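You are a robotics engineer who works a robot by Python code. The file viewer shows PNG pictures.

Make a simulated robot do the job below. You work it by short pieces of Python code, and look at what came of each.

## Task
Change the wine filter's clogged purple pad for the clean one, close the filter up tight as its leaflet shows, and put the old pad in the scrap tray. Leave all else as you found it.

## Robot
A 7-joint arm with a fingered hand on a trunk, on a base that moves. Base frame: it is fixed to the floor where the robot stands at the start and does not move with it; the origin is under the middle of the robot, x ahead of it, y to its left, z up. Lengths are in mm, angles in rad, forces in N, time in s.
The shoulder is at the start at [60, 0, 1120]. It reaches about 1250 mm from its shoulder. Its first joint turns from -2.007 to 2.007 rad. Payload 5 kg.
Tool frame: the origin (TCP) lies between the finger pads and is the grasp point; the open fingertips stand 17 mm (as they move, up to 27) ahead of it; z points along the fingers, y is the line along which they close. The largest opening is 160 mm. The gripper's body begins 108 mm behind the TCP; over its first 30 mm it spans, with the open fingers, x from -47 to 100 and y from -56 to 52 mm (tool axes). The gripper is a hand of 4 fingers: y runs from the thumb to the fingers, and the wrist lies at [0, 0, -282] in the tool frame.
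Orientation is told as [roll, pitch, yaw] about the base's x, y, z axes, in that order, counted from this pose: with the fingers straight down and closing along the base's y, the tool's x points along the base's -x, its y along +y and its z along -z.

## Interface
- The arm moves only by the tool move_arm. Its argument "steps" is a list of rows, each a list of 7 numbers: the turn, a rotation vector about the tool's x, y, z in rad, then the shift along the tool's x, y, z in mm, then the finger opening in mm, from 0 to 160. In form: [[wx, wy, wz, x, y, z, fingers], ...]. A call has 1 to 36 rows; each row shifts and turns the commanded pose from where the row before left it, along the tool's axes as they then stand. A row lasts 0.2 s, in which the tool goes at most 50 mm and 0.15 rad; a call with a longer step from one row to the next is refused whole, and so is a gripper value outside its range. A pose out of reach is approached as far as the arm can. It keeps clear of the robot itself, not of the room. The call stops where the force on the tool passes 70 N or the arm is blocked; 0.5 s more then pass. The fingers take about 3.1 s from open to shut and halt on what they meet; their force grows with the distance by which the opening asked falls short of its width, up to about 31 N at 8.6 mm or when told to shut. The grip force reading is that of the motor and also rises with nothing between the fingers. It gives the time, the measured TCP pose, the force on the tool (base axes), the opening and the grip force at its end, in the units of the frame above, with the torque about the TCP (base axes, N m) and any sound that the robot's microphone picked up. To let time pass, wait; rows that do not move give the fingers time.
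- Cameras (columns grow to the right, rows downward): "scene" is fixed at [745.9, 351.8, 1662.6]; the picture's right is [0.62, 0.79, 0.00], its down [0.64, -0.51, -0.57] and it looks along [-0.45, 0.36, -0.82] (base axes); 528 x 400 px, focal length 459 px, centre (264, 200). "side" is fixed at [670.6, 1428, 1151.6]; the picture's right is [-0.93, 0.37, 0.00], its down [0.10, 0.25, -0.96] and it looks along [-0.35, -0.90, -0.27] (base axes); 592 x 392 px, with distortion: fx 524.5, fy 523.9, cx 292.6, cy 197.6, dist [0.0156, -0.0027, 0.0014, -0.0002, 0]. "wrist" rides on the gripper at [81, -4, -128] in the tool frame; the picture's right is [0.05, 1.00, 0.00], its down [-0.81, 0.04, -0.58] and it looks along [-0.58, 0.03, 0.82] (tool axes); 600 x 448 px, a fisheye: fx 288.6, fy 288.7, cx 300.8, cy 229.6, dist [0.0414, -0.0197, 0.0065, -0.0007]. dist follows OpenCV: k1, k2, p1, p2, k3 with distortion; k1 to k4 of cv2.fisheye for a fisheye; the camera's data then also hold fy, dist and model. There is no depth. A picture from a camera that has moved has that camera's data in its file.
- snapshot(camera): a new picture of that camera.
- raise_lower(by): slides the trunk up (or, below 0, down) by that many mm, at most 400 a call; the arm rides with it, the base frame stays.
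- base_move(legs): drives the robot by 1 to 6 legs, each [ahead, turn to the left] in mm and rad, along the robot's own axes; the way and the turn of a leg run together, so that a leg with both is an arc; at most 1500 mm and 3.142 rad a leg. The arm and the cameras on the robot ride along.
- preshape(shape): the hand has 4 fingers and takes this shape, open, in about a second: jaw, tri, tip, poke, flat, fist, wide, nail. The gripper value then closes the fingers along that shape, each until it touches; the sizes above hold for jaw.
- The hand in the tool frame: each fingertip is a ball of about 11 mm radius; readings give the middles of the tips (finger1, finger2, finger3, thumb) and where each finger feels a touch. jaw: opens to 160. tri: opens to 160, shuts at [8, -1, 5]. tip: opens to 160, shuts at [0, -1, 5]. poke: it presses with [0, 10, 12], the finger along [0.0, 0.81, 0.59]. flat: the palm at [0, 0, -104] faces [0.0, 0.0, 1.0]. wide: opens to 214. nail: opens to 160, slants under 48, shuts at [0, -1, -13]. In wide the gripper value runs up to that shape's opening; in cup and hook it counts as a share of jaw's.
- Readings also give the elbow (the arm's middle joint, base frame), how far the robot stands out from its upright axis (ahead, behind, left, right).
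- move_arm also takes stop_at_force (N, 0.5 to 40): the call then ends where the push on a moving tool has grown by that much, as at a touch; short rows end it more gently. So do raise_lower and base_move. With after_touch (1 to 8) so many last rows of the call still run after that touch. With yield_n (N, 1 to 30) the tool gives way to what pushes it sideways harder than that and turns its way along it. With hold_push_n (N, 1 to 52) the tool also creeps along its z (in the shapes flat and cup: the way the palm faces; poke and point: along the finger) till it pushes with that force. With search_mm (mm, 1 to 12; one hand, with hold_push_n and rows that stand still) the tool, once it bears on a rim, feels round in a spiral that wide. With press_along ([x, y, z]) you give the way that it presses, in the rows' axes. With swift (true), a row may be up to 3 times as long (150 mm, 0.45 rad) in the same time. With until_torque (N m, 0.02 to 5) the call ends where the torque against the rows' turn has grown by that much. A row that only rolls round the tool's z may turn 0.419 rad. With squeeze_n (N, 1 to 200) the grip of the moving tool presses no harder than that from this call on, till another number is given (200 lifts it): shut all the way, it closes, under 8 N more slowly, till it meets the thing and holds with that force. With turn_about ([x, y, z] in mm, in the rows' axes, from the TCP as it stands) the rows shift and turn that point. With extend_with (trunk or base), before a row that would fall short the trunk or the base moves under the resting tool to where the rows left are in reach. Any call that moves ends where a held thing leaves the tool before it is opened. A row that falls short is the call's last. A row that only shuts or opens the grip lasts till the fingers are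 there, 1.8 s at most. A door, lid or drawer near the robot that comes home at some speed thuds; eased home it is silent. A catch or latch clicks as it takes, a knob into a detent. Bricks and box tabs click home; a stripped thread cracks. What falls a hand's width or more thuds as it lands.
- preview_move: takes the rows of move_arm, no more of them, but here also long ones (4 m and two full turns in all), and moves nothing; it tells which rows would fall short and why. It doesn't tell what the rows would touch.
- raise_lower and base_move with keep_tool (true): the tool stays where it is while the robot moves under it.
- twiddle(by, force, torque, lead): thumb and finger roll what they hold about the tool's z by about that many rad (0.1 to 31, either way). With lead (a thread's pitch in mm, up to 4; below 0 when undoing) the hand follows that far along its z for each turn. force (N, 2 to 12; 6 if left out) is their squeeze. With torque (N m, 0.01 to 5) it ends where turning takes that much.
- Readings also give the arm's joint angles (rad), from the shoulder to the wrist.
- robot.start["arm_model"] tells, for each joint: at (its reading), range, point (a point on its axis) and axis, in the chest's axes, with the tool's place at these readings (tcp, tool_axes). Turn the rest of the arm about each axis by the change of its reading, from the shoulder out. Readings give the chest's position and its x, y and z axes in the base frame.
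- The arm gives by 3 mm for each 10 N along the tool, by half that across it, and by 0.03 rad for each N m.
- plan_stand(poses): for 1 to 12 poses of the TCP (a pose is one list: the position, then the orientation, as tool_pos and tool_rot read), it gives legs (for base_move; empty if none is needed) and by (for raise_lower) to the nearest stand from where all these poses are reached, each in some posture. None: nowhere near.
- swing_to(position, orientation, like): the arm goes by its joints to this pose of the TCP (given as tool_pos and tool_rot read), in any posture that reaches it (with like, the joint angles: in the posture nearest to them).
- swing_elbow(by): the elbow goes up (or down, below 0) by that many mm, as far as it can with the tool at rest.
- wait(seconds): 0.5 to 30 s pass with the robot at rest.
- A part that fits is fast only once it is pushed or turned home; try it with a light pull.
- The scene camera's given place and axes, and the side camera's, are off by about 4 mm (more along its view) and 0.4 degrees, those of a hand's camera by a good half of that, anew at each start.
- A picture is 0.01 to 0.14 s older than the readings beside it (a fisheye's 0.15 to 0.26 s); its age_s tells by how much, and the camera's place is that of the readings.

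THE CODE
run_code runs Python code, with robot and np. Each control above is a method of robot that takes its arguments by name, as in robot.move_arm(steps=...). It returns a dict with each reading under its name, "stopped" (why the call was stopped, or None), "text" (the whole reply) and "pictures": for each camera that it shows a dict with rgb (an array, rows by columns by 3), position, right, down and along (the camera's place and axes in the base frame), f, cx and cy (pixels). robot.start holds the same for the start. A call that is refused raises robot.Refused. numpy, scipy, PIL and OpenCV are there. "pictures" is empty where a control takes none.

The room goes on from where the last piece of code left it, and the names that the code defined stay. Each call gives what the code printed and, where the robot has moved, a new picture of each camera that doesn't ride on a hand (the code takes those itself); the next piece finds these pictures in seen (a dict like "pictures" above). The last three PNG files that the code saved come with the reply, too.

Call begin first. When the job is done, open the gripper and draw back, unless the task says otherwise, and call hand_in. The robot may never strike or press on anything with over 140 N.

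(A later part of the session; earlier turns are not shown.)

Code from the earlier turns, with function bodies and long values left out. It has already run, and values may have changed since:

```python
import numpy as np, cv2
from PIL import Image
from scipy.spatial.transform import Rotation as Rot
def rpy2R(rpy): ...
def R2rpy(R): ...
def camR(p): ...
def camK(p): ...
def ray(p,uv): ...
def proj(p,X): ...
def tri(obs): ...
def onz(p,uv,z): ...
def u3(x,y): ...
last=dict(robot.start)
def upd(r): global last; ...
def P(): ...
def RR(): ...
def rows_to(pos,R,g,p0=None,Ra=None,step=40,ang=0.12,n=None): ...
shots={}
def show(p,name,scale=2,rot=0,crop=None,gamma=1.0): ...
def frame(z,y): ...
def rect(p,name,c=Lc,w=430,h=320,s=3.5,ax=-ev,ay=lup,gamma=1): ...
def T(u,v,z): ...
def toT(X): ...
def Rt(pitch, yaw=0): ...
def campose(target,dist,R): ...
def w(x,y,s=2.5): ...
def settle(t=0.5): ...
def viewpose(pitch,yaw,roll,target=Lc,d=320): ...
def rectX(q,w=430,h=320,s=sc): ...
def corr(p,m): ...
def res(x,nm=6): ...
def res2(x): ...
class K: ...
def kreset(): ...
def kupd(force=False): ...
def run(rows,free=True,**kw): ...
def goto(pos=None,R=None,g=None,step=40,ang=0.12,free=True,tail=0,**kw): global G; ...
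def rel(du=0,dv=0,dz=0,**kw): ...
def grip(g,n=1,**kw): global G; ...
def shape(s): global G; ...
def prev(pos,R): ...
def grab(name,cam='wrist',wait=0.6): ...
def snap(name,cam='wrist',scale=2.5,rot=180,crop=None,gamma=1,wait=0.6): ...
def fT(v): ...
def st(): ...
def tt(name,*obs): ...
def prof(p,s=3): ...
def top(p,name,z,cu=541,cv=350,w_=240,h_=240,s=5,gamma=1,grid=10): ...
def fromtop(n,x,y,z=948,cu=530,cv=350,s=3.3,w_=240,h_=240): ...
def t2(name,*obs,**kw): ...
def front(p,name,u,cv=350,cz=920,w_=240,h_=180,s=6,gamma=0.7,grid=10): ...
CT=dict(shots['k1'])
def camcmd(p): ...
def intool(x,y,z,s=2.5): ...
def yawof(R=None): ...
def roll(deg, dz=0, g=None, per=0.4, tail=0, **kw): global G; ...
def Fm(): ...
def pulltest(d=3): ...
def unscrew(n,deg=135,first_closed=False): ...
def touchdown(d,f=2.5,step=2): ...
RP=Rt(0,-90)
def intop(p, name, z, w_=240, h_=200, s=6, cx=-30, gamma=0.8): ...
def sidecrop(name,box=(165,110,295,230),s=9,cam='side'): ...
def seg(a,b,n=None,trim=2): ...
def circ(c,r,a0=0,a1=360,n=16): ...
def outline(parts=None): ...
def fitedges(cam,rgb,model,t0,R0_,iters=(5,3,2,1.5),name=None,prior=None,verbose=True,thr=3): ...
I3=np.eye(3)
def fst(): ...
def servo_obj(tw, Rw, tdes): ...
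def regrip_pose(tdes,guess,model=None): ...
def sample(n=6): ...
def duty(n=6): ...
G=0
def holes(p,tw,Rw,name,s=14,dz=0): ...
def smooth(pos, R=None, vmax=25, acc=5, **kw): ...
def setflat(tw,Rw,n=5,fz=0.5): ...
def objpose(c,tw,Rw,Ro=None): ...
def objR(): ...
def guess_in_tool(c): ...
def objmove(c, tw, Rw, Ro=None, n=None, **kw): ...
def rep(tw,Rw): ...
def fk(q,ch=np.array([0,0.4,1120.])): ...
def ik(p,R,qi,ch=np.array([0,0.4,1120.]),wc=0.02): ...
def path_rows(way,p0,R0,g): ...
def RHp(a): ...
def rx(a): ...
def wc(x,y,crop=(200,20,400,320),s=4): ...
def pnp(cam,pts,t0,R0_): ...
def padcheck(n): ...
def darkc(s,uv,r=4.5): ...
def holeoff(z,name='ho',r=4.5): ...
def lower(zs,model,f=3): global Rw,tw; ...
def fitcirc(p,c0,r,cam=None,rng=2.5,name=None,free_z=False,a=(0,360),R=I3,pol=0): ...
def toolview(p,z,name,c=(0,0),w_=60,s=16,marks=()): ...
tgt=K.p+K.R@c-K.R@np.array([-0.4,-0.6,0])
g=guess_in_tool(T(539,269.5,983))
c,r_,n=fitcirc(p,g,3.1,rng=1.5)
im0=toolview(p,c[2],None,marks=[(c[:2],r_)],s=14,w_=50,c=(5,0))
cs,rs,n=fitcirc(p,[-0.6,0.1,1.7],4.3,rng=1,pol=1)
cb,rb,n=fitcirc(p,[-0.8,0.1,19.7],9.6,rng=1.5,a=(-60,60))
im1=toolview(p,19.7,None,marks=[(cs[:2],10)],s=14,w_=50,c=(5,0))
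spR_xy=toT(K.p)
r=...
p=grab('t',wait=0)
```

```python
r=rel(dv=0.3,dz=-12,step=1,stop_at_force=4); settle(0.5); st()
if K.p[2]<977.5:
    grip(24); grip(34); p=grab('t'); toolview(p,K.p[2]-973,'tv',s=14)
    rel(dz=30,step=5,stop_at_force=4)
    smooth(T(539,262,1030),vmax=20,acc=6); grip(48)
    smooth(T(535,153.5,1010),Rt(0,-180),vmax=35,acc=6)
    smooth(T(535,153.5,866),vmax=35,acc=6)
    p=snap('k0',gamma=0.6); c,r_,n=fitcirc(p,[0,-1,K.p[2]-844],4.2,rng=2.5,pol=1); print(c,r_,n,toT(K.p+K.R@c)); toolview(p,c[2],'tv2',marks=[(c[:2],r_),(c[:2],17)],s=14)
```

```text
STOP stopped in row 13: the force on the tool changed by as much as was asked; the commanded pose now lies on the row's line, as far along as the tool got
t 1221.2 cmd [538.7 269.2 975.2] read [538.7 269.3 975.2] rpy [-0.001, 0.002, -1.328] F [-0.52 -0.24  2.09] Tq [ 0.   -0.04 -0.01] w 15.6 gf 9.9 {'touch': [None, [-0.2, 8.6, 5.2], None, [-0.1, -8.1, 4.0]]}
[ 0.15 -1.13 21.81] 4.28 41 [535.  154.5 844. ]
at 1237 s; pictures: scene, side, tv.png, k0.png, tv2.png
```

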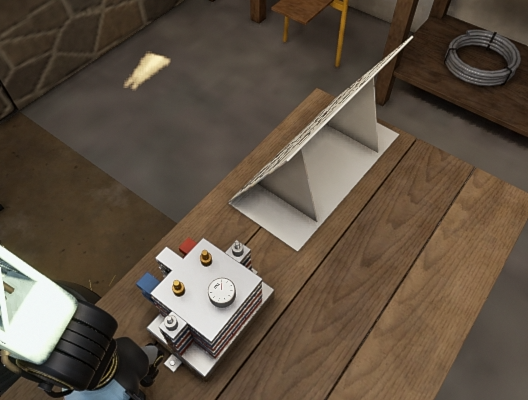

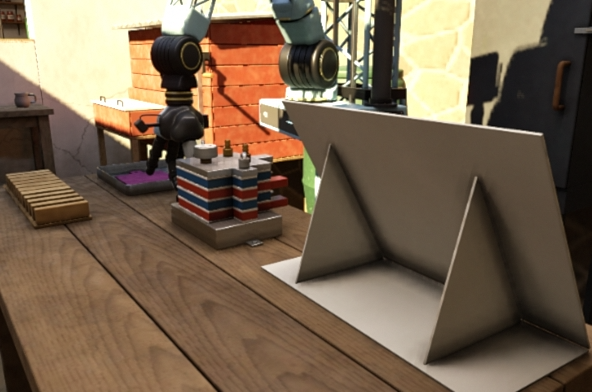

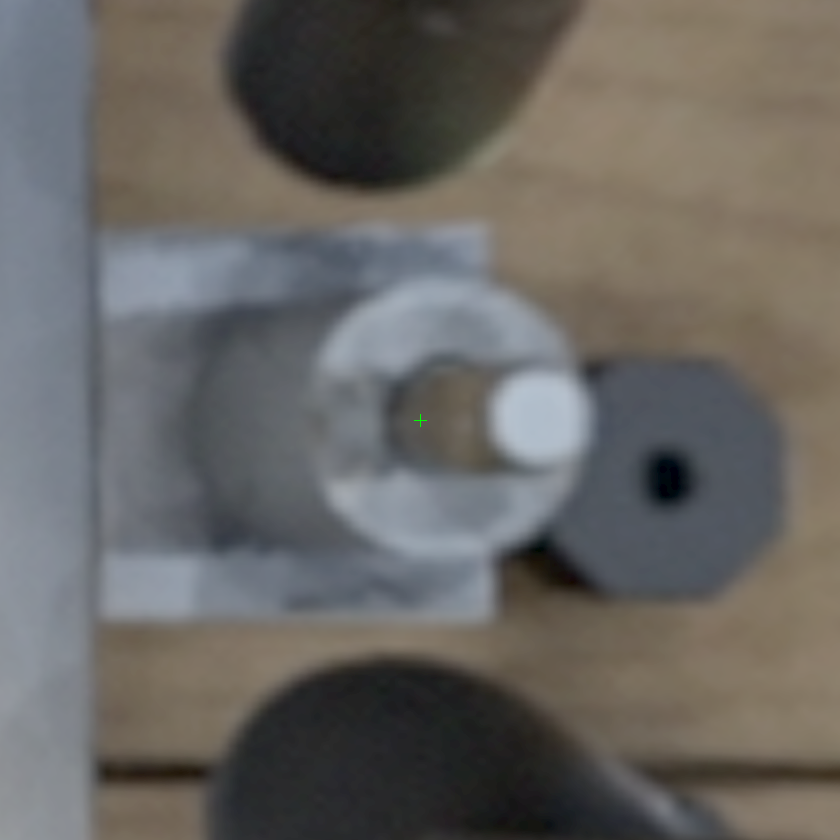

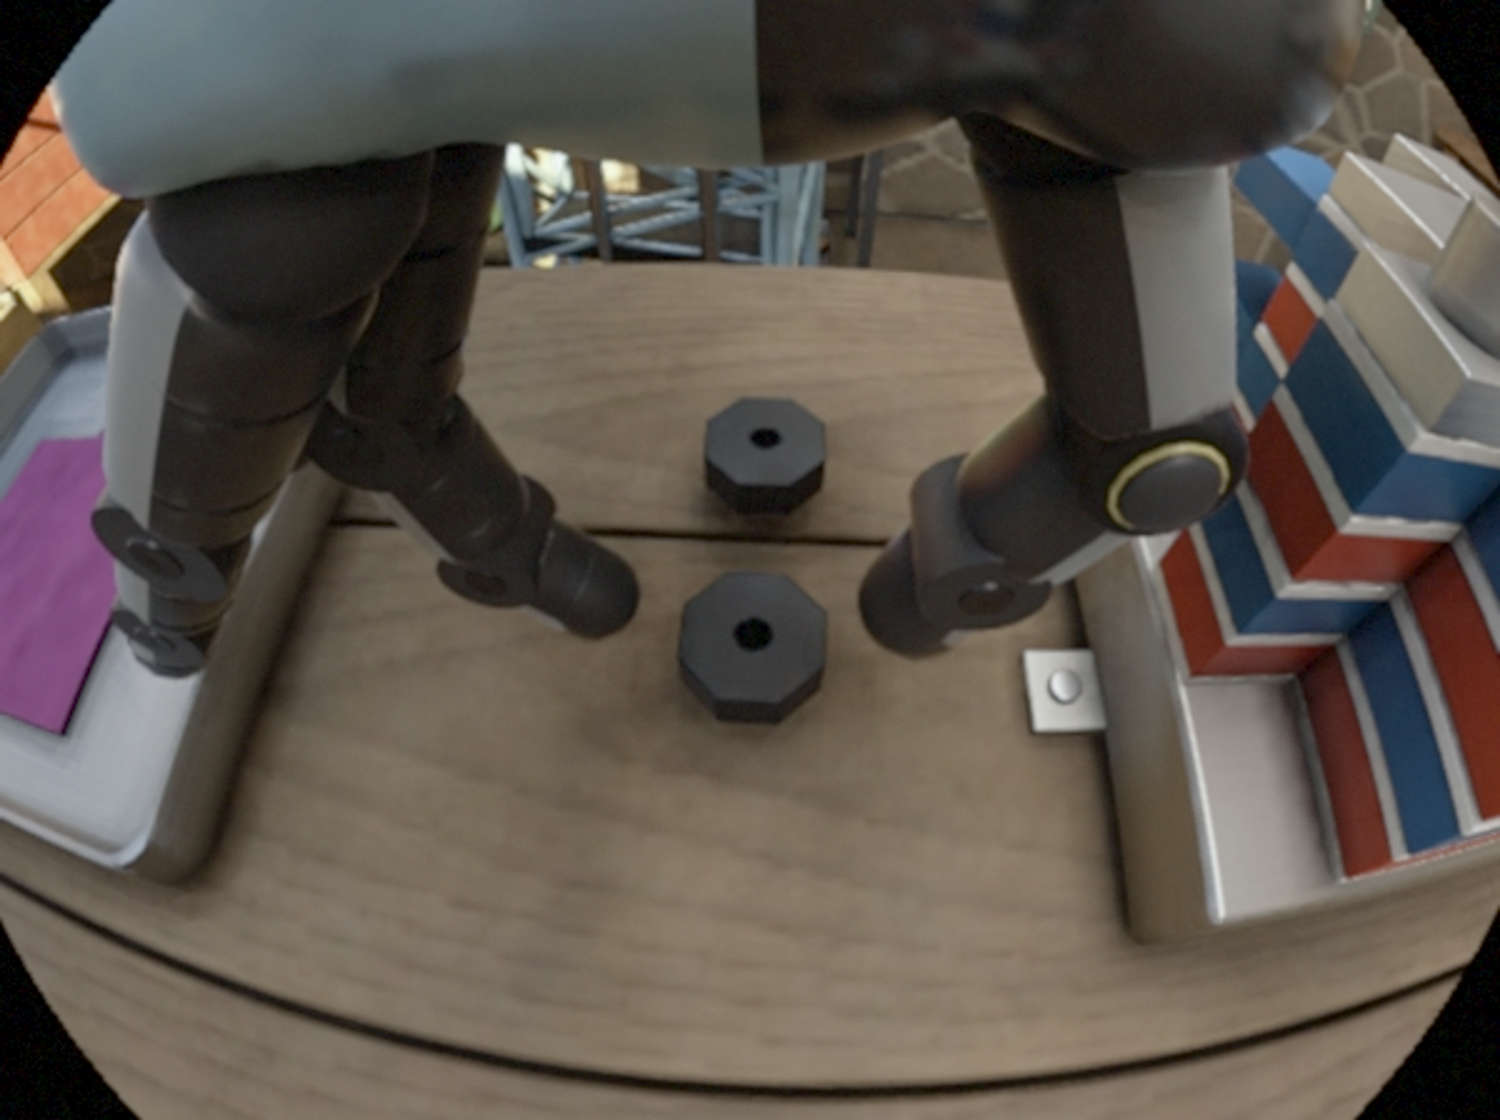

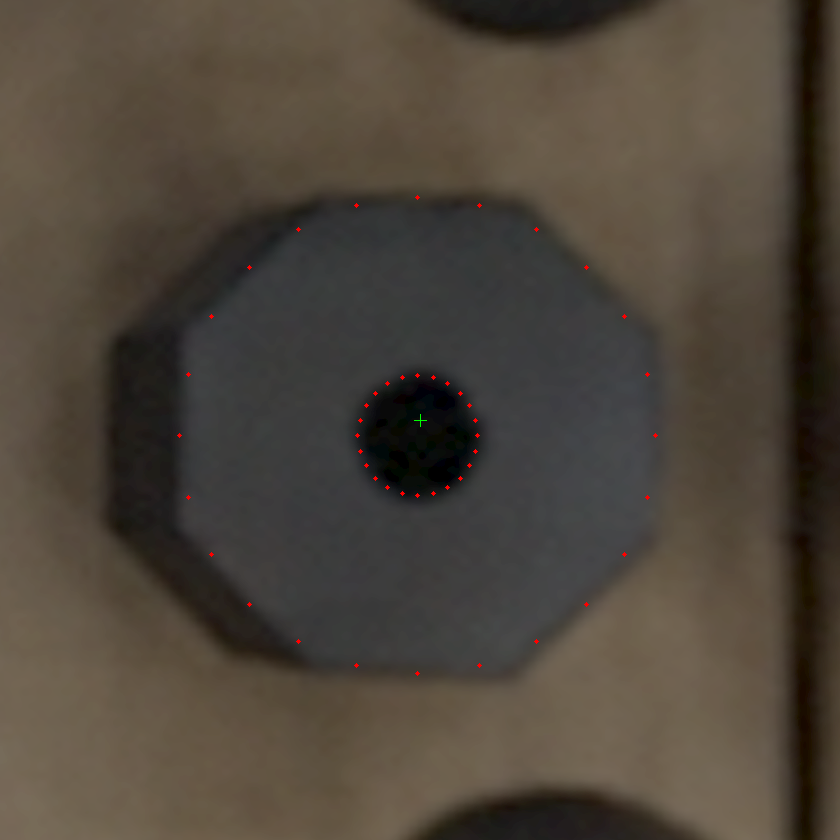

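```python
def pickknob(c):
    tgt=K.p+K.R@c-K.R@np.array([-0.3,-0.5,0]); tgt[2]=843.2
    goto(tgt+T(0,0,10),step=10); goto(tgt,step=3,stop_at_force=3)
    p=grab('t'); c,r_,n=fitcirc(p,[0,-0.5,K.p[2]-844],4.2,rng=2,pol=1); print(c,r_,n); st()
    goto(K.p+K.R@np.array([c[0]+0.3,c[1]+0.4,0]))
    grip(38); grip(27); settle(0.5); fst()
    zt=K.p[2]-844
    rel(dz=15,step=4,stop_at_force=4)
    p=grab('t'); cs,rs,n=fitcirc(p,[-0.4,0,zt],4.2,rng=1.5,pol=1); print(cs,rs,n); toolview(p,zt,'tvk',marks=[(cs[:2],rs),(cs[:2],17)],s=14)
    return cs
cs=pickknob(c)
smooth(T(535,153.5,1050),vmax=30,acc=5)
smooth(T(539,400,1050),RP,vmax=35,acc=5)
goto(T(538.6,408,1012),step=6,stop_at_force=3)
p=snap('k1',gamma=0.7); g=guess_in_tool(T(538.6,432.2,983.3)); c,r_,n=fitcirc(p,g,3.1,rng=1.5); print(g,c,r_,n,toT(K.p+K.R@c))
cs,rs,n=fitcirc(p,cs,4.2,rng=1,pol=1); print(cs,rs,n)
toolview(p,c[2],'tv',marks=[(c[:2],r_)],s=12,w_=80,c=(5,0)); 
```

```text
[-0.08 -0.22 -0.53] 4.25 42
t 1239.5 cmd [535.1 154.2 843.5] read [534.6 154.8 844.5] rpy [0.003, 0.001, -2.896] F [-0.09  0.22 -0.16] Tq [-0.04 -0.   -0.02] w 46.7 gf 0.0 {}
cmd 27 w 31.9 gf 18.5 F [-0.23  0.25 -0.28] tips [[102.0, 0.7], [26.0, 6.4], [106.1, -0.2], [-27.0, 2.7]] touch [None, [17.8, 5.6], None, [-18.2, 2.9]]
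[-1.93  0.08 -0.53] 4.24 42
[24.42348276  0.33011012 28.15840704] [24.22  0.21 28.16] 3.5 20 [538.5 432.  983.3]
[-2.18  0.18 -0.53] 4.15 38
at 1256 s; pictures: scene, side, tvk.png, k1.png, tv.png
```

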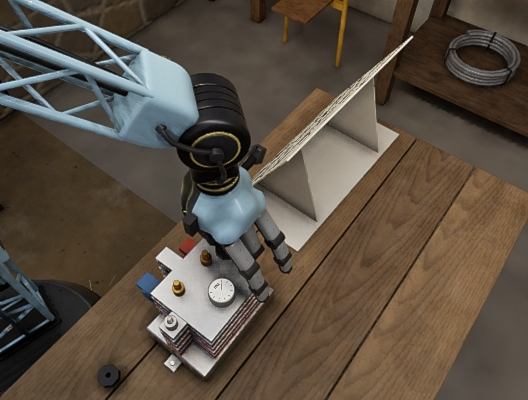

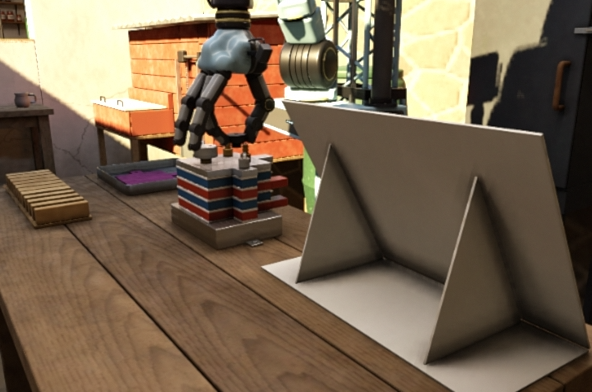

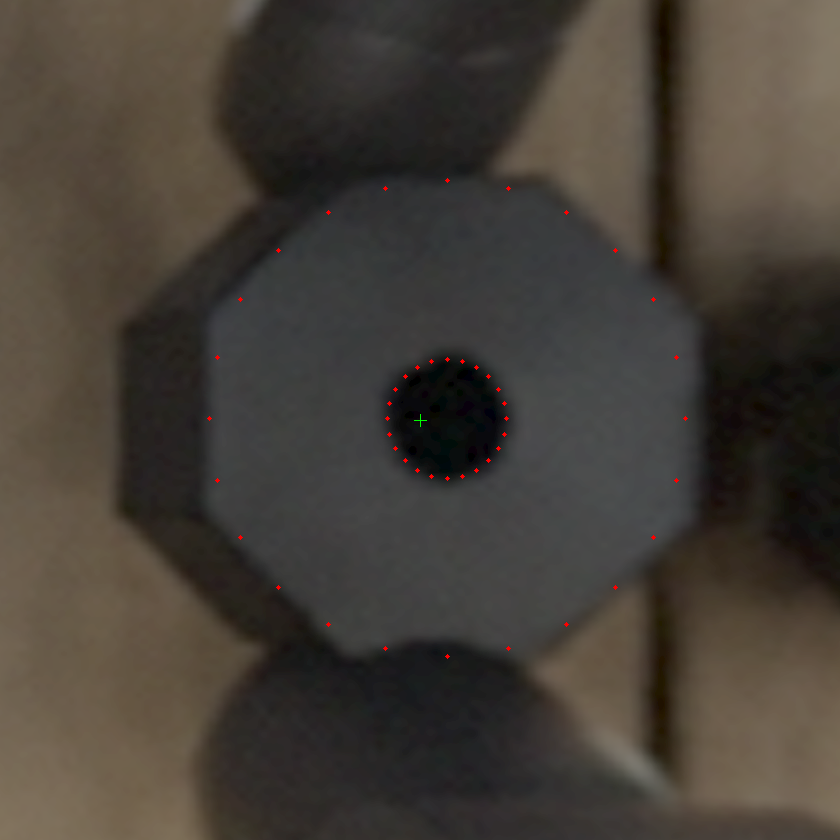

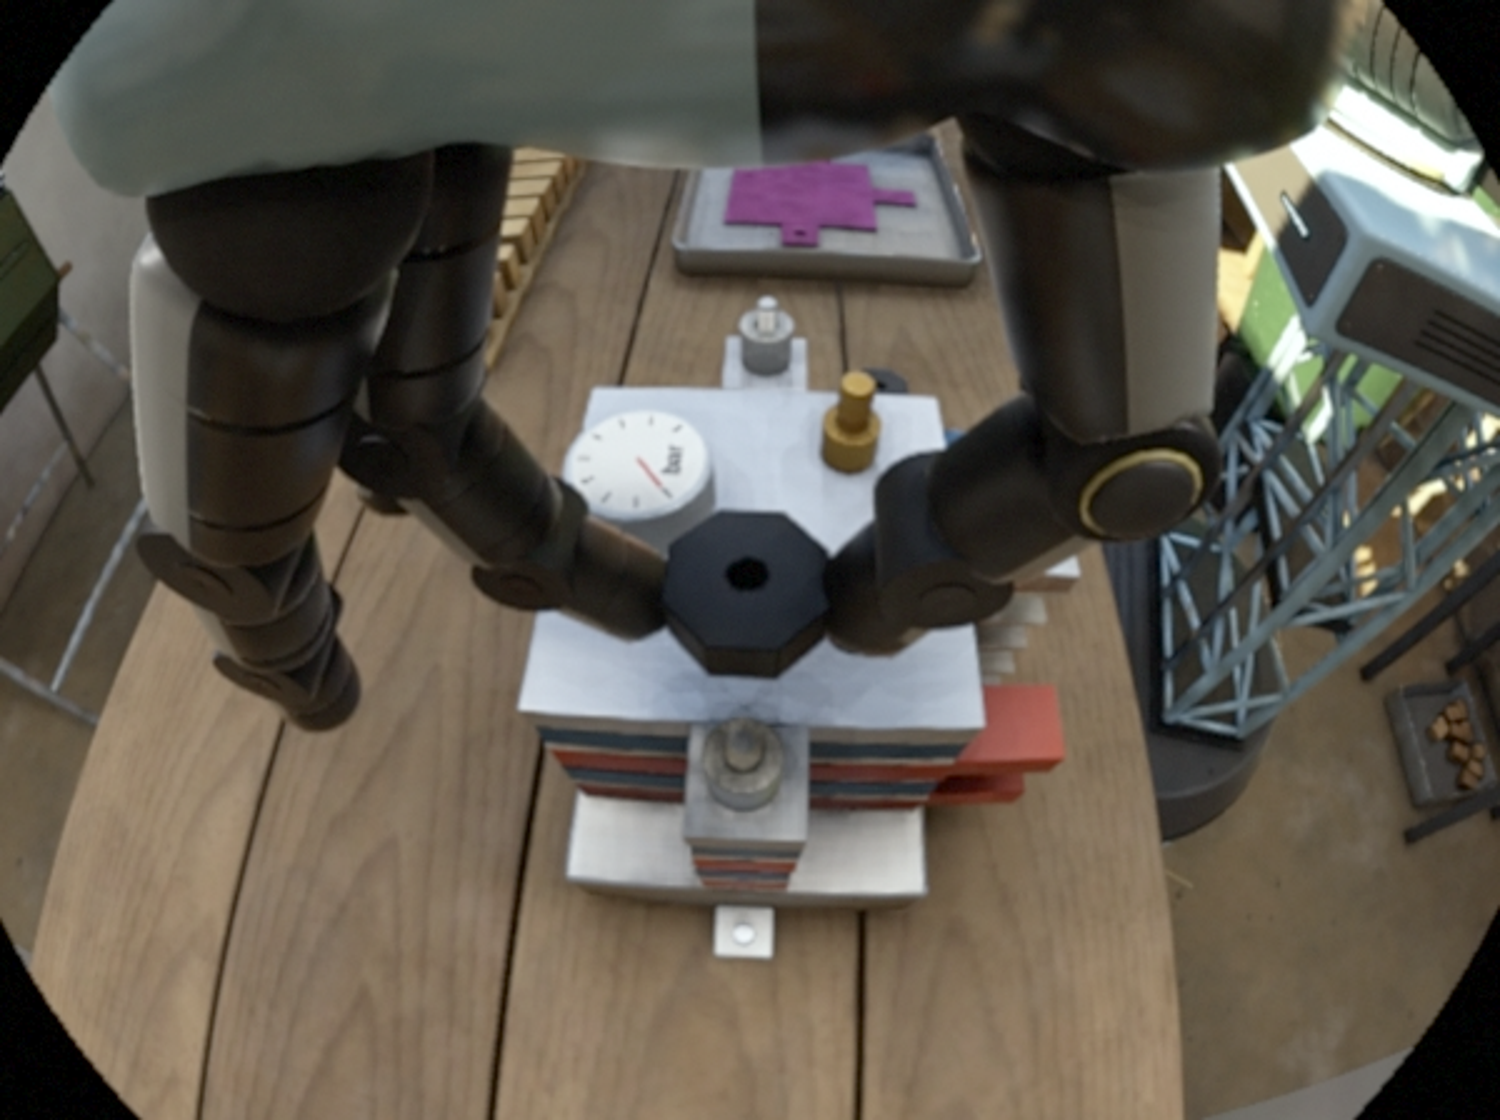

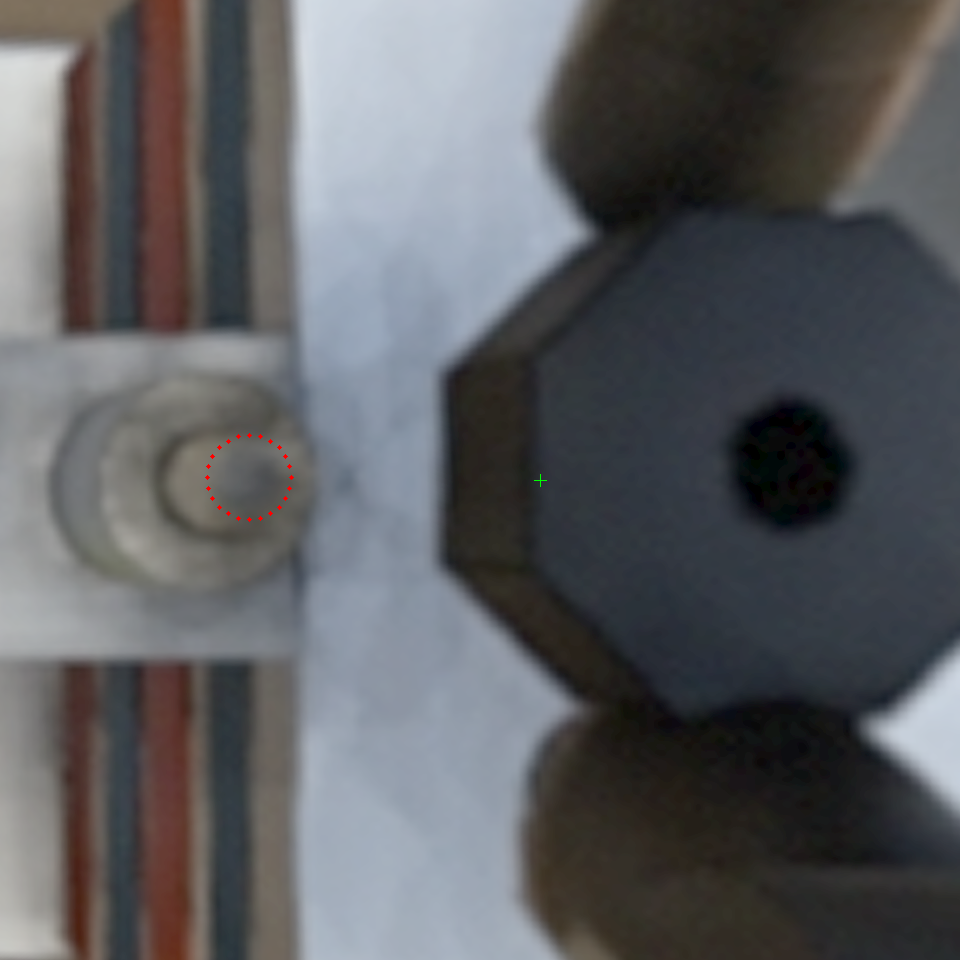

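```python
def octm(af=34,h=12,hole=4.3,sides=range(8),bottom=(7,0,1)):
    R8=af/2/np.cos(np.pi/8); V=[np.array([R8*np.cos(np.pi/4*k-np.pi/8),R8*np.sin(np.pi/4*k-np.pi/8),0]) for k in range(9)]
    M=[]
    for k in sides: M+=seg(V[k],V[k+1],8,1.5)
    for k in bottom: M+=seg(V[k]+[0,0,h],V[k+1]+[0,0,h],8,2.5)
    if hole: M+=circ([0,0,0],hole,n=16)
    return M
for h in(11,12,13,14):
    t_,R_=fitedges(CT,shots['k0']['rgb'],octm(h=h),[0.15,-1.1,21.8],I3,iters=(2,1.5,1.2),name='fk0' if h==12 else None,thr=2)
print()
for h in(11,12,13,14):
    t_,R_=fitedges(CT,shots['k1']['rgb'],octm(h=h,sides=(0,1,3,4,5,7)),[-2,0.1,-0.5],I3,iters=(2.5,1.5,1.2),name='fk1' if h==12 else None,thr=2)
```

```text
fit t [ 2.42 -1.2  17.19] rv [0.0089 0.0456 0.0258] inl 81 / 104 med 0.19
fit t [ 1.88 -1.22 18.12] rv [-0.0041  0.0295  0.015 ] inl 87 / 104 med 0.18
fit t [ 1.3  -1.23 19.1 ] rv [-0.0102  0.0154  0.0115] inl 89 / 104 med 0.19
fit t [ 0.71 -1.19 20.15] rv [-0.0104 -0.0039  0.0097] inl 90 / 104 med 0.2

fit t [ 1.3   0.32 -5.56] rv [0.0447 0.0626 0.0269] inl 65 / 88 med 0.26
fit t [-0.    0.22 -3.57] rv [0.0167 0.0446 0.0241] inl 71 / 88 med 0.2
fit t [-0.99  0.19 -2.09] rv [0.0029 0.0276 0.0181] inl 75 / 88 med 0.12
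fit t [-1.84  0.22 -0.77] rv [-0.001   0.0079  0.0151] inl 78 / 88 med 0.11
at 1256 s; pictures: fk0.png, fk1.png
```

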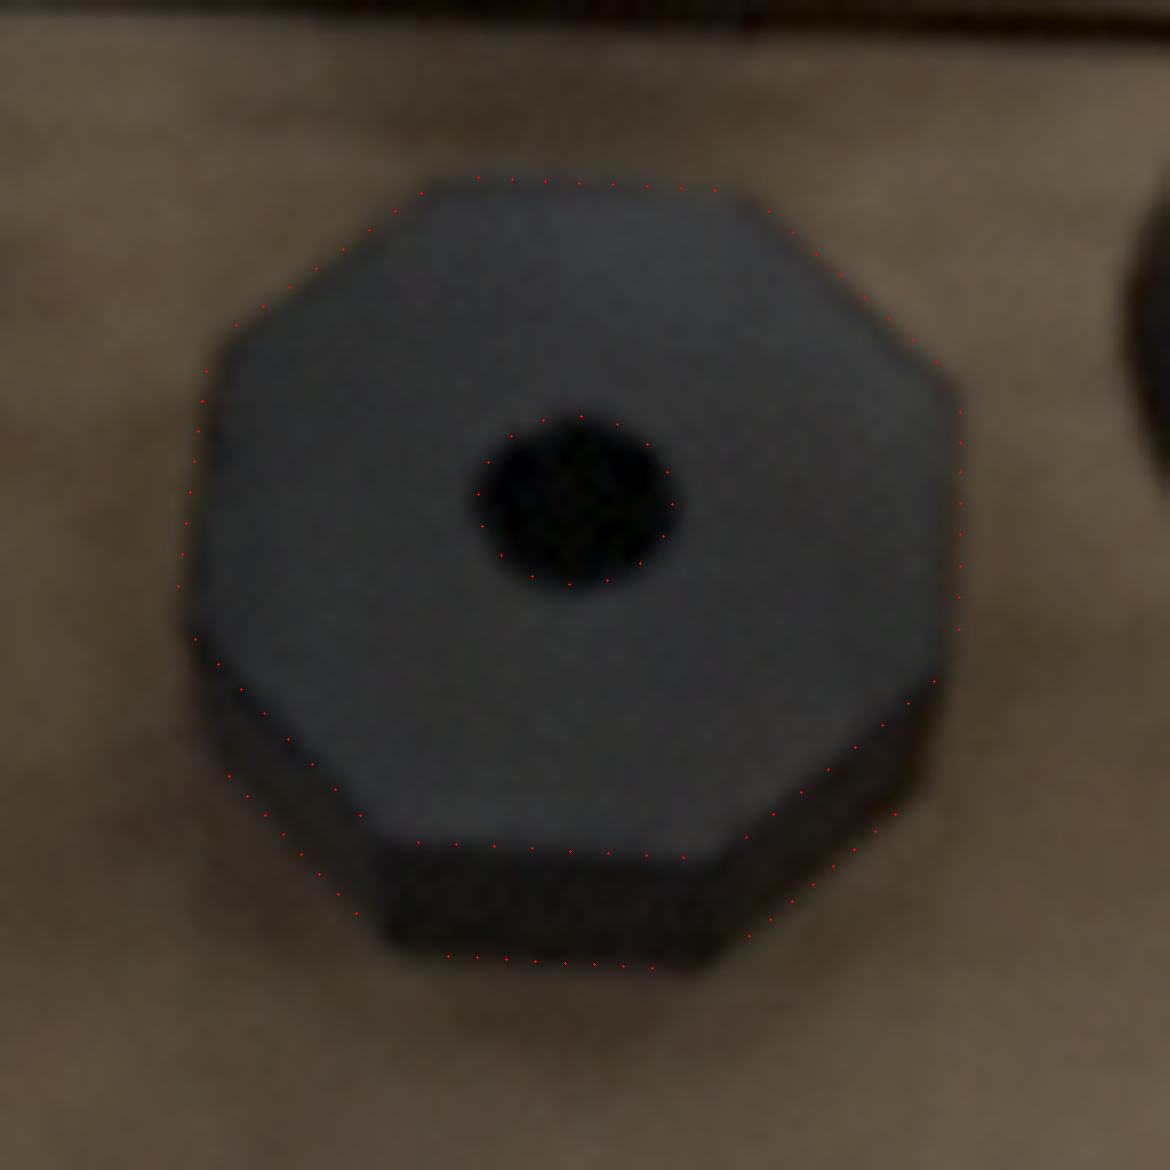

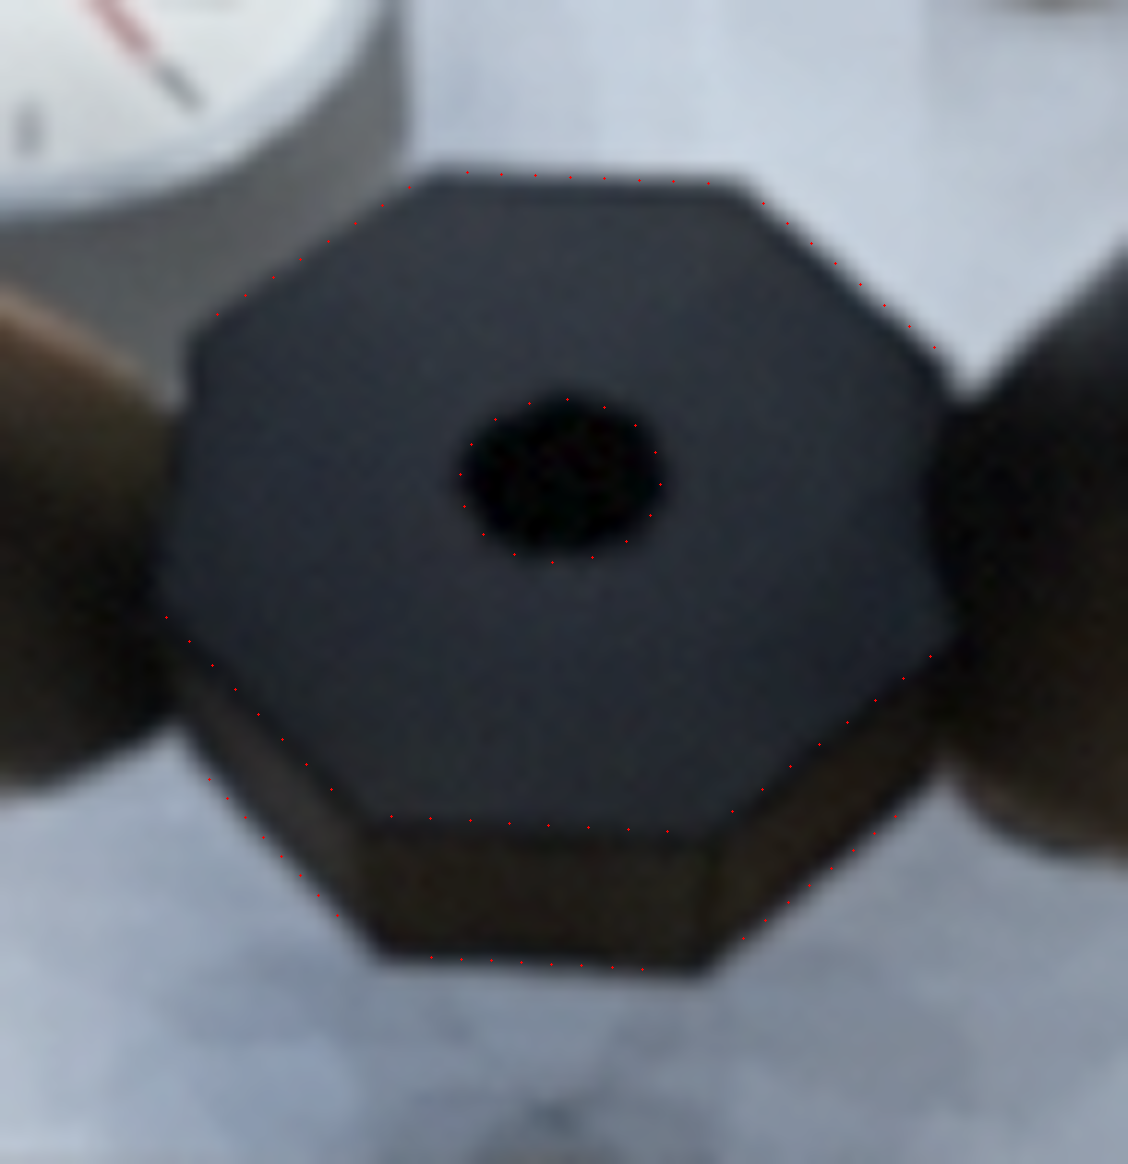

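```python
goto(T(538.45,434.3,1012),RP,step=6,tail=2)
r=rel(dz=-13,step=0.8,stop_at_force=2); settle(0.5); st()
p=grab('t',wait=0); t_,R_=fitedges(CT,p['rgb'],octm(h=14,sides=(0,1,3,4,5,7)),[-2,0.1,-0.5],I3,iters=(2.5,1.5,1.2),thr=2)
sidecrop('k2d',box=(205,110,285,180),s=14)
```

```text
STOP stopped in row 17: the force on the tool changed by as much as was asked; the commanded pose now lies on the row's line, as far along as the tool got
t 1262.0 cmd [ 538.1  434.6 1000. ] read [ 538.1  434.6 1000. ] rpy [0.002, 0.001, -1.328] F [-1.25 -1.4  -1.6 ] Tq [-0.01 -0.04  0.01] w 32.2 gf 18.5 {'touch': [None, [-0.1, 17.6, 5.0], None, [-0.1, -18.4, 3.1]]}
fit t [-1.89  0.03 -0.67] rv [-0.0013  0.0039  0.0109] inl 81 / 88 med 0.1
at 1262 s; pictures: scene, side, k2d.png
```

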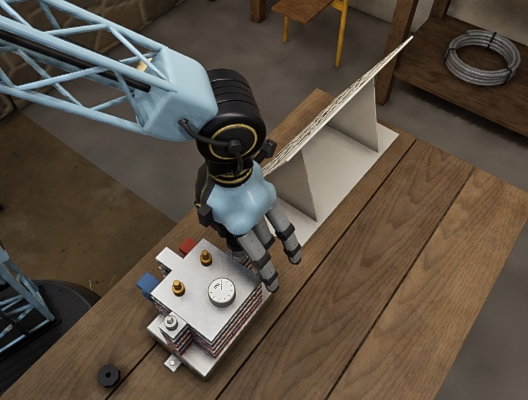

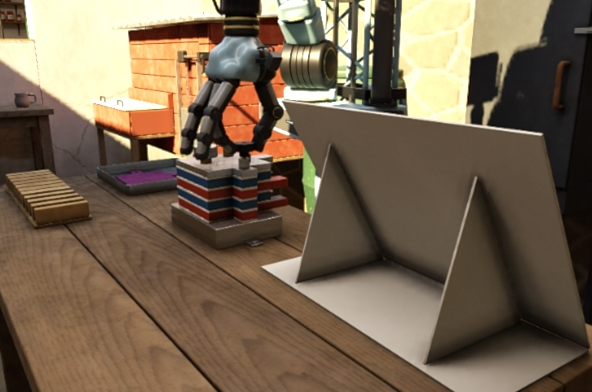

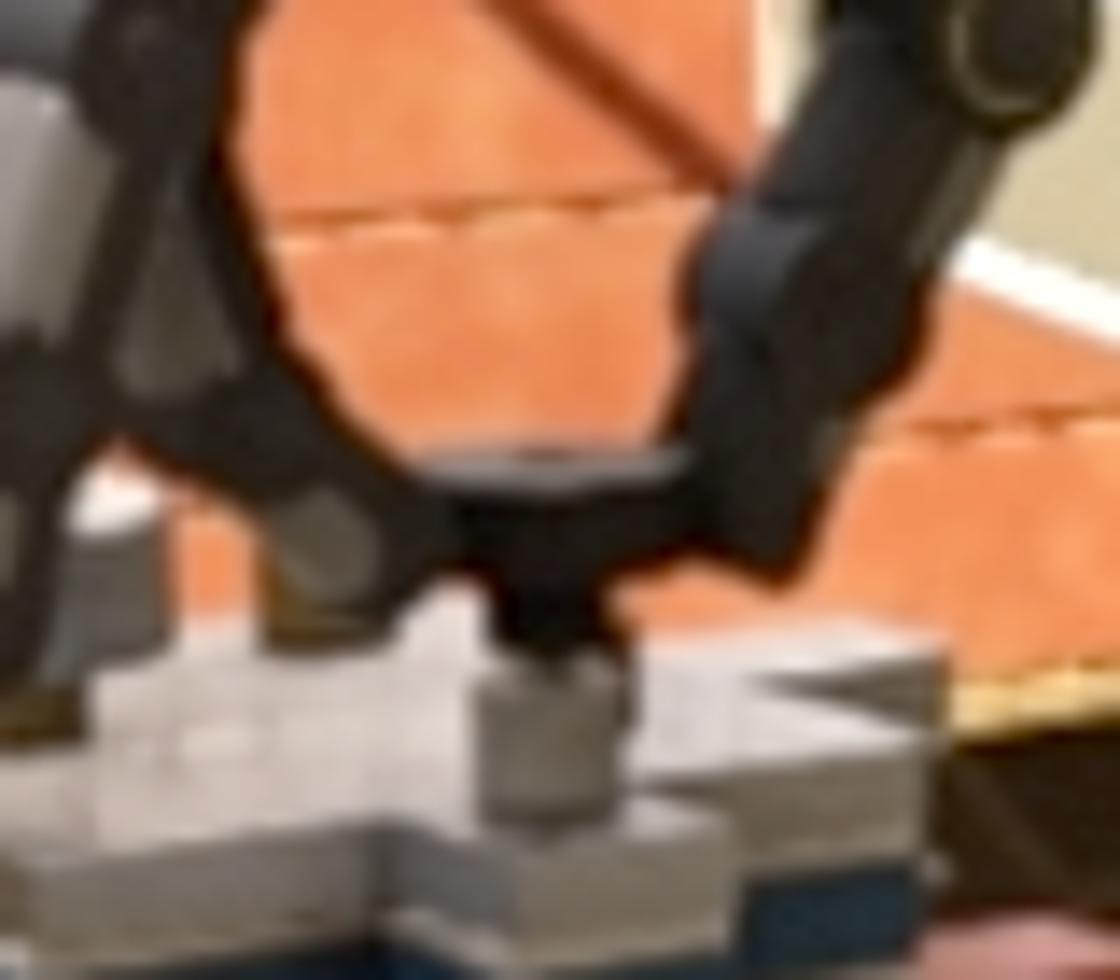

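```python
def rollA(deg,ct,dz=0,per=0.2,tail=0,**kw):
    # turn about the tool-parallel axis through tool point ct; deg>0 anticlockwise from above
    a=np.radians(deg); n=max(1,int(np.ceil(abs(a)/per))); ct=np.array([ct[0],ct[1],0.]); Rs=Rot.from_rotvec([0,0,-a/n]).as_matrix(); sh=ct-Rs@ct
    rows=[[0,0,float(-a/n),float(sh[0]),float(sh[1]),float(-dz/n),float(G)]]*n+[[0,0,0,0,0,0,float(G)]]*tail
    return run(rows,free=False,**kw)
rel(du=-0.3,dv=-0.35,dz=-1.0,free=False); settle(0.5); st()
rollA(-22.5,(-1.9,0),dz=-0.1,tail=3); st(); print(yawof())
f=pulltest(2.5); print('pull',f); st()
p=grab('t'); t_,R_=fitedges(CT,p['rgb'],octm(h=14,sides=(0,1,3,4,5,7)),[-2,0.1,-0.5],I3,iters=(2.5,1.5,1.2),thr=2); st()
```

```text
t 1262.9 cmd [537.8 434.2 999. ] read [538.1 434.4 999.9] rpy [0.002, 0.001, -1.328] F [-2.08  0.37  0.18] Tq [-0.   -0.02  0.03] w 32.2 gf 18.7 {'touch': [None, [0.2, 17.1, 6.5], None, [0.4, -17.7, 3.3]]}
t 1264.0 cmd [538.5 434.1 998.9] read [538.4 434.4 999.7] rpy [0.004, 0.003, -1.72] F [-0.98 -0.49  1.17] Tq [-0.01 -0.02  0.02] w 32.2 gf 18.2 {'touch': [None, [-0.6, 16.4, 5.9], None, [0.4, -18.1, 2.8]]}
-112.54174670799931
pull -3.92
t 1265.5 cmd [538.5 434.1 998.9] read [538.5 434.4 999.8] rpy [0.004, 0.003, -1.72] F [-3.08  0.04 -0.3 ] Tq [-0.01 -0.01  0.02] w 32.2 gf 18.6 {'touch': [None, [-0.2, 17.1, 5.9], None, [-0.8, -18.0, 2.5]]}
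fit t [-1.89  0.08 -1.16] rv [0.0047 0.0119 0.0064] inl 81 / 88 med 0.1
t 1266.1 cmd [538.5 434.1 998.9] read [538.4 434.4 999.6] rpy [0.004, 0.003, -1.72] F [-1.97 -0.38  1.9 ] Tq [-0.02 -0.03  0.02] w 32.2 gf 18.1 {'touch': [None, [-0.4, 16.8, 4.2], None, [-0.5, -17.8, 2.9]]}
at 1266 s; pictures: scene, side
```

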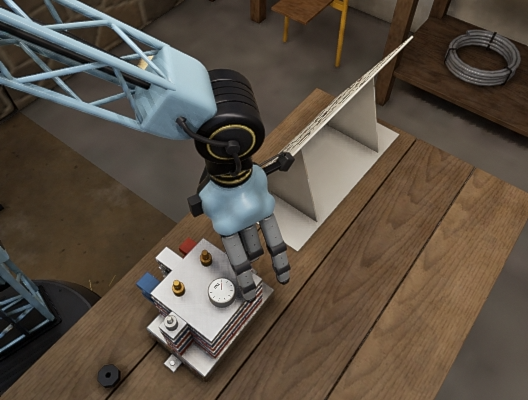

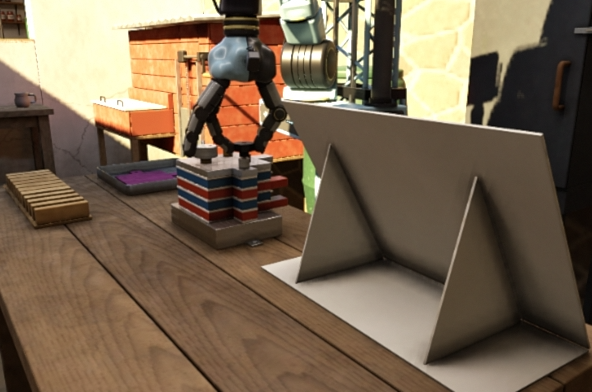

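```python
MK=octm(h=14,sides=(0,1,3,4,5,7)); MKo=octm(h=14)
grip(44); settle(0.5)
AX=K.p+K.R@np.array([-1.89,0.05,0]); print(toT(AX))
goto(T(*toT(AX)[:2],999.4),Rt(0,-112.5),free=False); roll(90)
p=grab('t'); t_,R_=fitedges(CT,p['rgb'],MKo,[0,0,-1],I3,iters=(2.5,1.5,1.2),thr=2,name='fk'); st()
def tq(n=4):
    a=[];F=[]
    for i in range(n): r=run([[0,0,0,0,0,0,float(G)]],free=False); a.append(r['wrist_torque'][2]); F.append(r['contact_force'])
    return round(float(np.mean(a)),3),fT(np.mean(F,0))
def stroke(deg,lim=0.12,back=True):
    grip(27); t0,F0=tq(2)
    y0=yawof(); r=roll(-deg,dz=-1.25*deg/360,per=0.2,until_torque=lim)
    t1,F1=tq(3); print('z',K.p[2].round(2),'yaw',round(yawof(),1),'tq',t0,t1,'F',F0,F1,'w',last['gripper_width'],'gf',last['grasp_force'])
    if r['stopped']: return False
    if back: grip(44); roll(deg)
    return True
turnsL=22.5
for i in range(3):
    if not stroke(90): break
    turnsL+=90
p=grab('t'); t_,R_=fitedges(CT,p['rgb'],MKo,[0,0,-1],I3,iters=(2.5,1.5,1.2),thr=2); st()
```

```text
[537.8 432.3 998.9]
fit t [ 0.38  0.61 -2.18] rv [-0.0173 -0.0067  0.0081] inl 86 / 104 med 0.21
t 1270.7 cmd [537.8 432.3 999.4] read [539.2 432.5 998.4] rpy [0.0, 0.004, -0.152] F [-0.23 -0.01  0.03] Tq [-0.01 -0.01  0.  ] w 45.1 gf 0.0 {}
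z 999.09 yaw -112.5 tq -0.005 -0.01 F [0.06 0.24 0.35] [-3.28  1.33 -0.3 ] w 32.3 gf 19.1
z 998.78 yaw -112.5 tq -0.005 0.027 F [ 0.23  0.3  -0.3 ] [-2.24  2.45  0.07] w 31.0 gf 14.5
z 998.46 yaw -112.5 tq 0.02 0.043 F [ 0.76  1.41 -0.15] [-2.64  1.   -0.17] w 30.8 gf 12.9
fit t [-0.3   1.57 -0.89] rv [-0.0178 -0.0049 -0.0157] inl 82 / 104 med 0.23
t 1296.4 cmd [537.8 432.3 998.5] read [539.2 431.3 999.1] rpy [0.0, -0.002, -0.151] F [0.19 0.11 0.01] Tq [ 0.01  0.01 -0.02] w 44.4 gf 0.0 {}
at 1296 s; pictures: scene, side, fk.png
```

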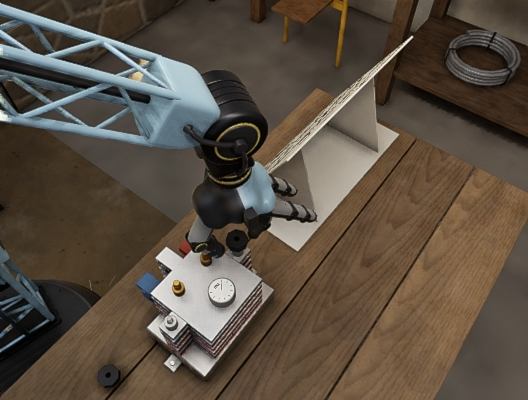

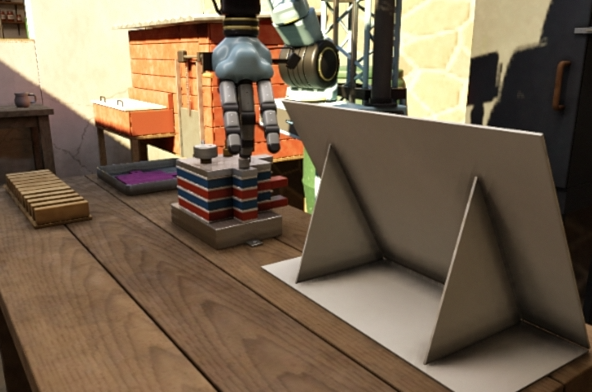

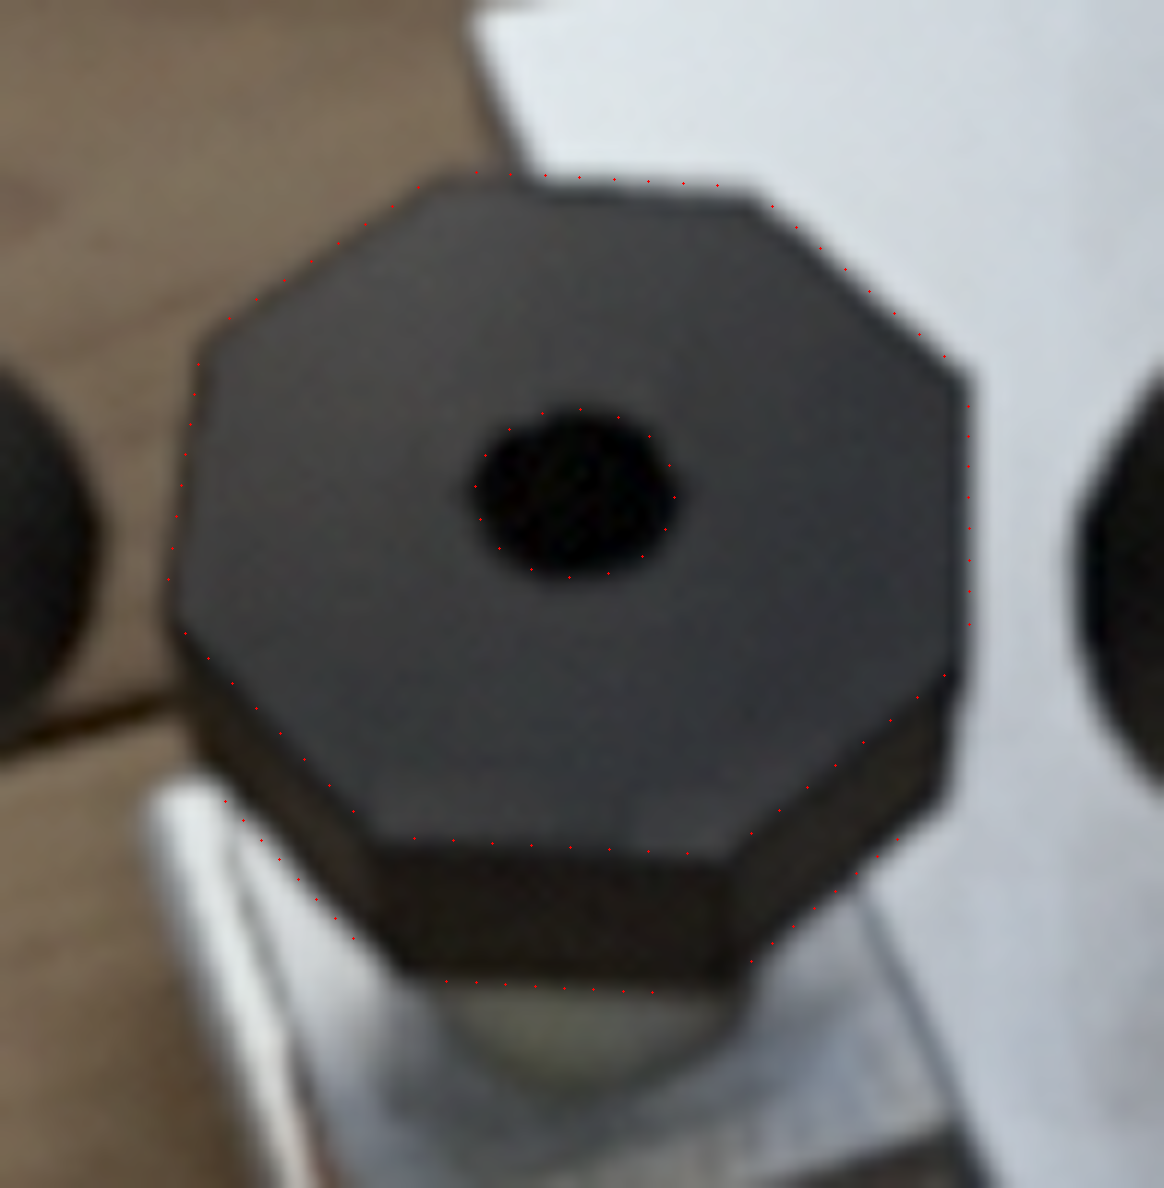

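```python
rel(du=-0.4,dv=0.6,free=False)
for i in range(16):
    y0=yawof()
    if not stroke(90,lim=0.07): turnsL+=y0-yawof(); break
    turnsL+=90
print(turnsL/360); st()
p=grab('t'); t_,R_=fitedges(CT,p['rgb'],MK,[0,0,-1],I3,iters=(2.5,1.5,1.2),thr=2,name='fk')
sidecrop('k2d',box=(205,110,285,180),s=14)
```

```text
z 998.15 yaw -112.5 tq 0.01 0.033 F [0.35 0.17 0.2 ] [0.14 3.19 0.1 ] w 30.4 gf 13.9
z 997.84 yaw -112.5 tq 0.005 -0.017 F [0.68 2.31 0.  ] [-1.03 -1.39  0.23] w 30.8 gf 13.2
z 997.52 yaw -112.5 tq 0.005 0.02 F [1.15 0.69 0.75] [ 0.75 -2.8  -0.33] w 31.8 gf 16.9
z 997.21 yaw -112.5 tq 0.0 0.01 F [-0.17  0.76 -0.15] [-1.01 -0.88 -0.4 ] w 31.6 gf 16.1
z 996.9 yaw -112.5 tq 0.01 0.017 F [-0.24  0.27 -0.7 ] [ 1.75  0.53 -2.6 ] w 31.3 gf 15.4
z 996.59 yaw -112.5 tq 0.02 0.017 F [0.59 0.11 0.25] [ 2.46  1.31 -0.13] w 30.7 gf 13.2
z 996.28 yaw -112.5 tq 0.02 0.003 F [-0.62 -0.41 -0.25] [ 1.41  0.99 -0.27] w 30.1 gf 11.9
z 995.96 yaw -112.5 tq 0.01 0.023 F [0.46 1.23 0.  ] [1.87 1.7  0.13] w 30.6 gf 12.6
z 995.65 yaw -112.5 tq 0.01 -0.007 F [-0.24  0.27  0.2 ] [ 1.    0.85 -0.97] w 31.4 gf 15.3
z 995.34 yaw -112.5 tq 0.02 0.03 F [ 0.5   0.13 -0.1 ] [-0.64 -0.49  1.3 ] w 30.7 gf 13.7
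z 995.02 yaw -112.5 tq 0.03 0.05 F [ 0.11  0.23 -0.45] [-0.49  0.09 -0.17] w 31.2 gf 15.3
z 994.71 yaw -112.5 tq 0.01 0.063 F [ 0.38  0.27 -0.75] [2.99 0.7  0.1 ] w 30.6 gf 13.1
z 994.4 yaw -112.5 tq 0.045 0.073 F [-0.01  0.36  0.05] [-0.51 -2.35  0.4 ] w 31.8 gf 16.7
STOP stopped in row 6: the torque grew by the amount asked; the commanded pose is now the measured one
z 999.1 yaw -72.3 tq 0.07 -0.007 F [-0.11 -0.02  0.35] [-1.28  1.49  0.53] w 31.3 gf 15.9
4.200939116884483
t 1415.9 cmd [538.4 432.7 999.1] read [538.5 432.6 999. ] rpy [0.004, 0.005, -1.023] F [-1.04  1.62  1.04] Tq [-0.01  0.03  0.02] w 31.3 gf 15.9 {'touch': [None, [-2.0, 17.6, 5.9], None, [1.7, -18.1, 3.3]]}
fit t [-1.05  0.19  3.99] rv [-0.0033  0.0002 -0.2014] inl 84 / 88 med 0.1
at 1417 s; pictures: scene, side, fk.png, k2d.png
```

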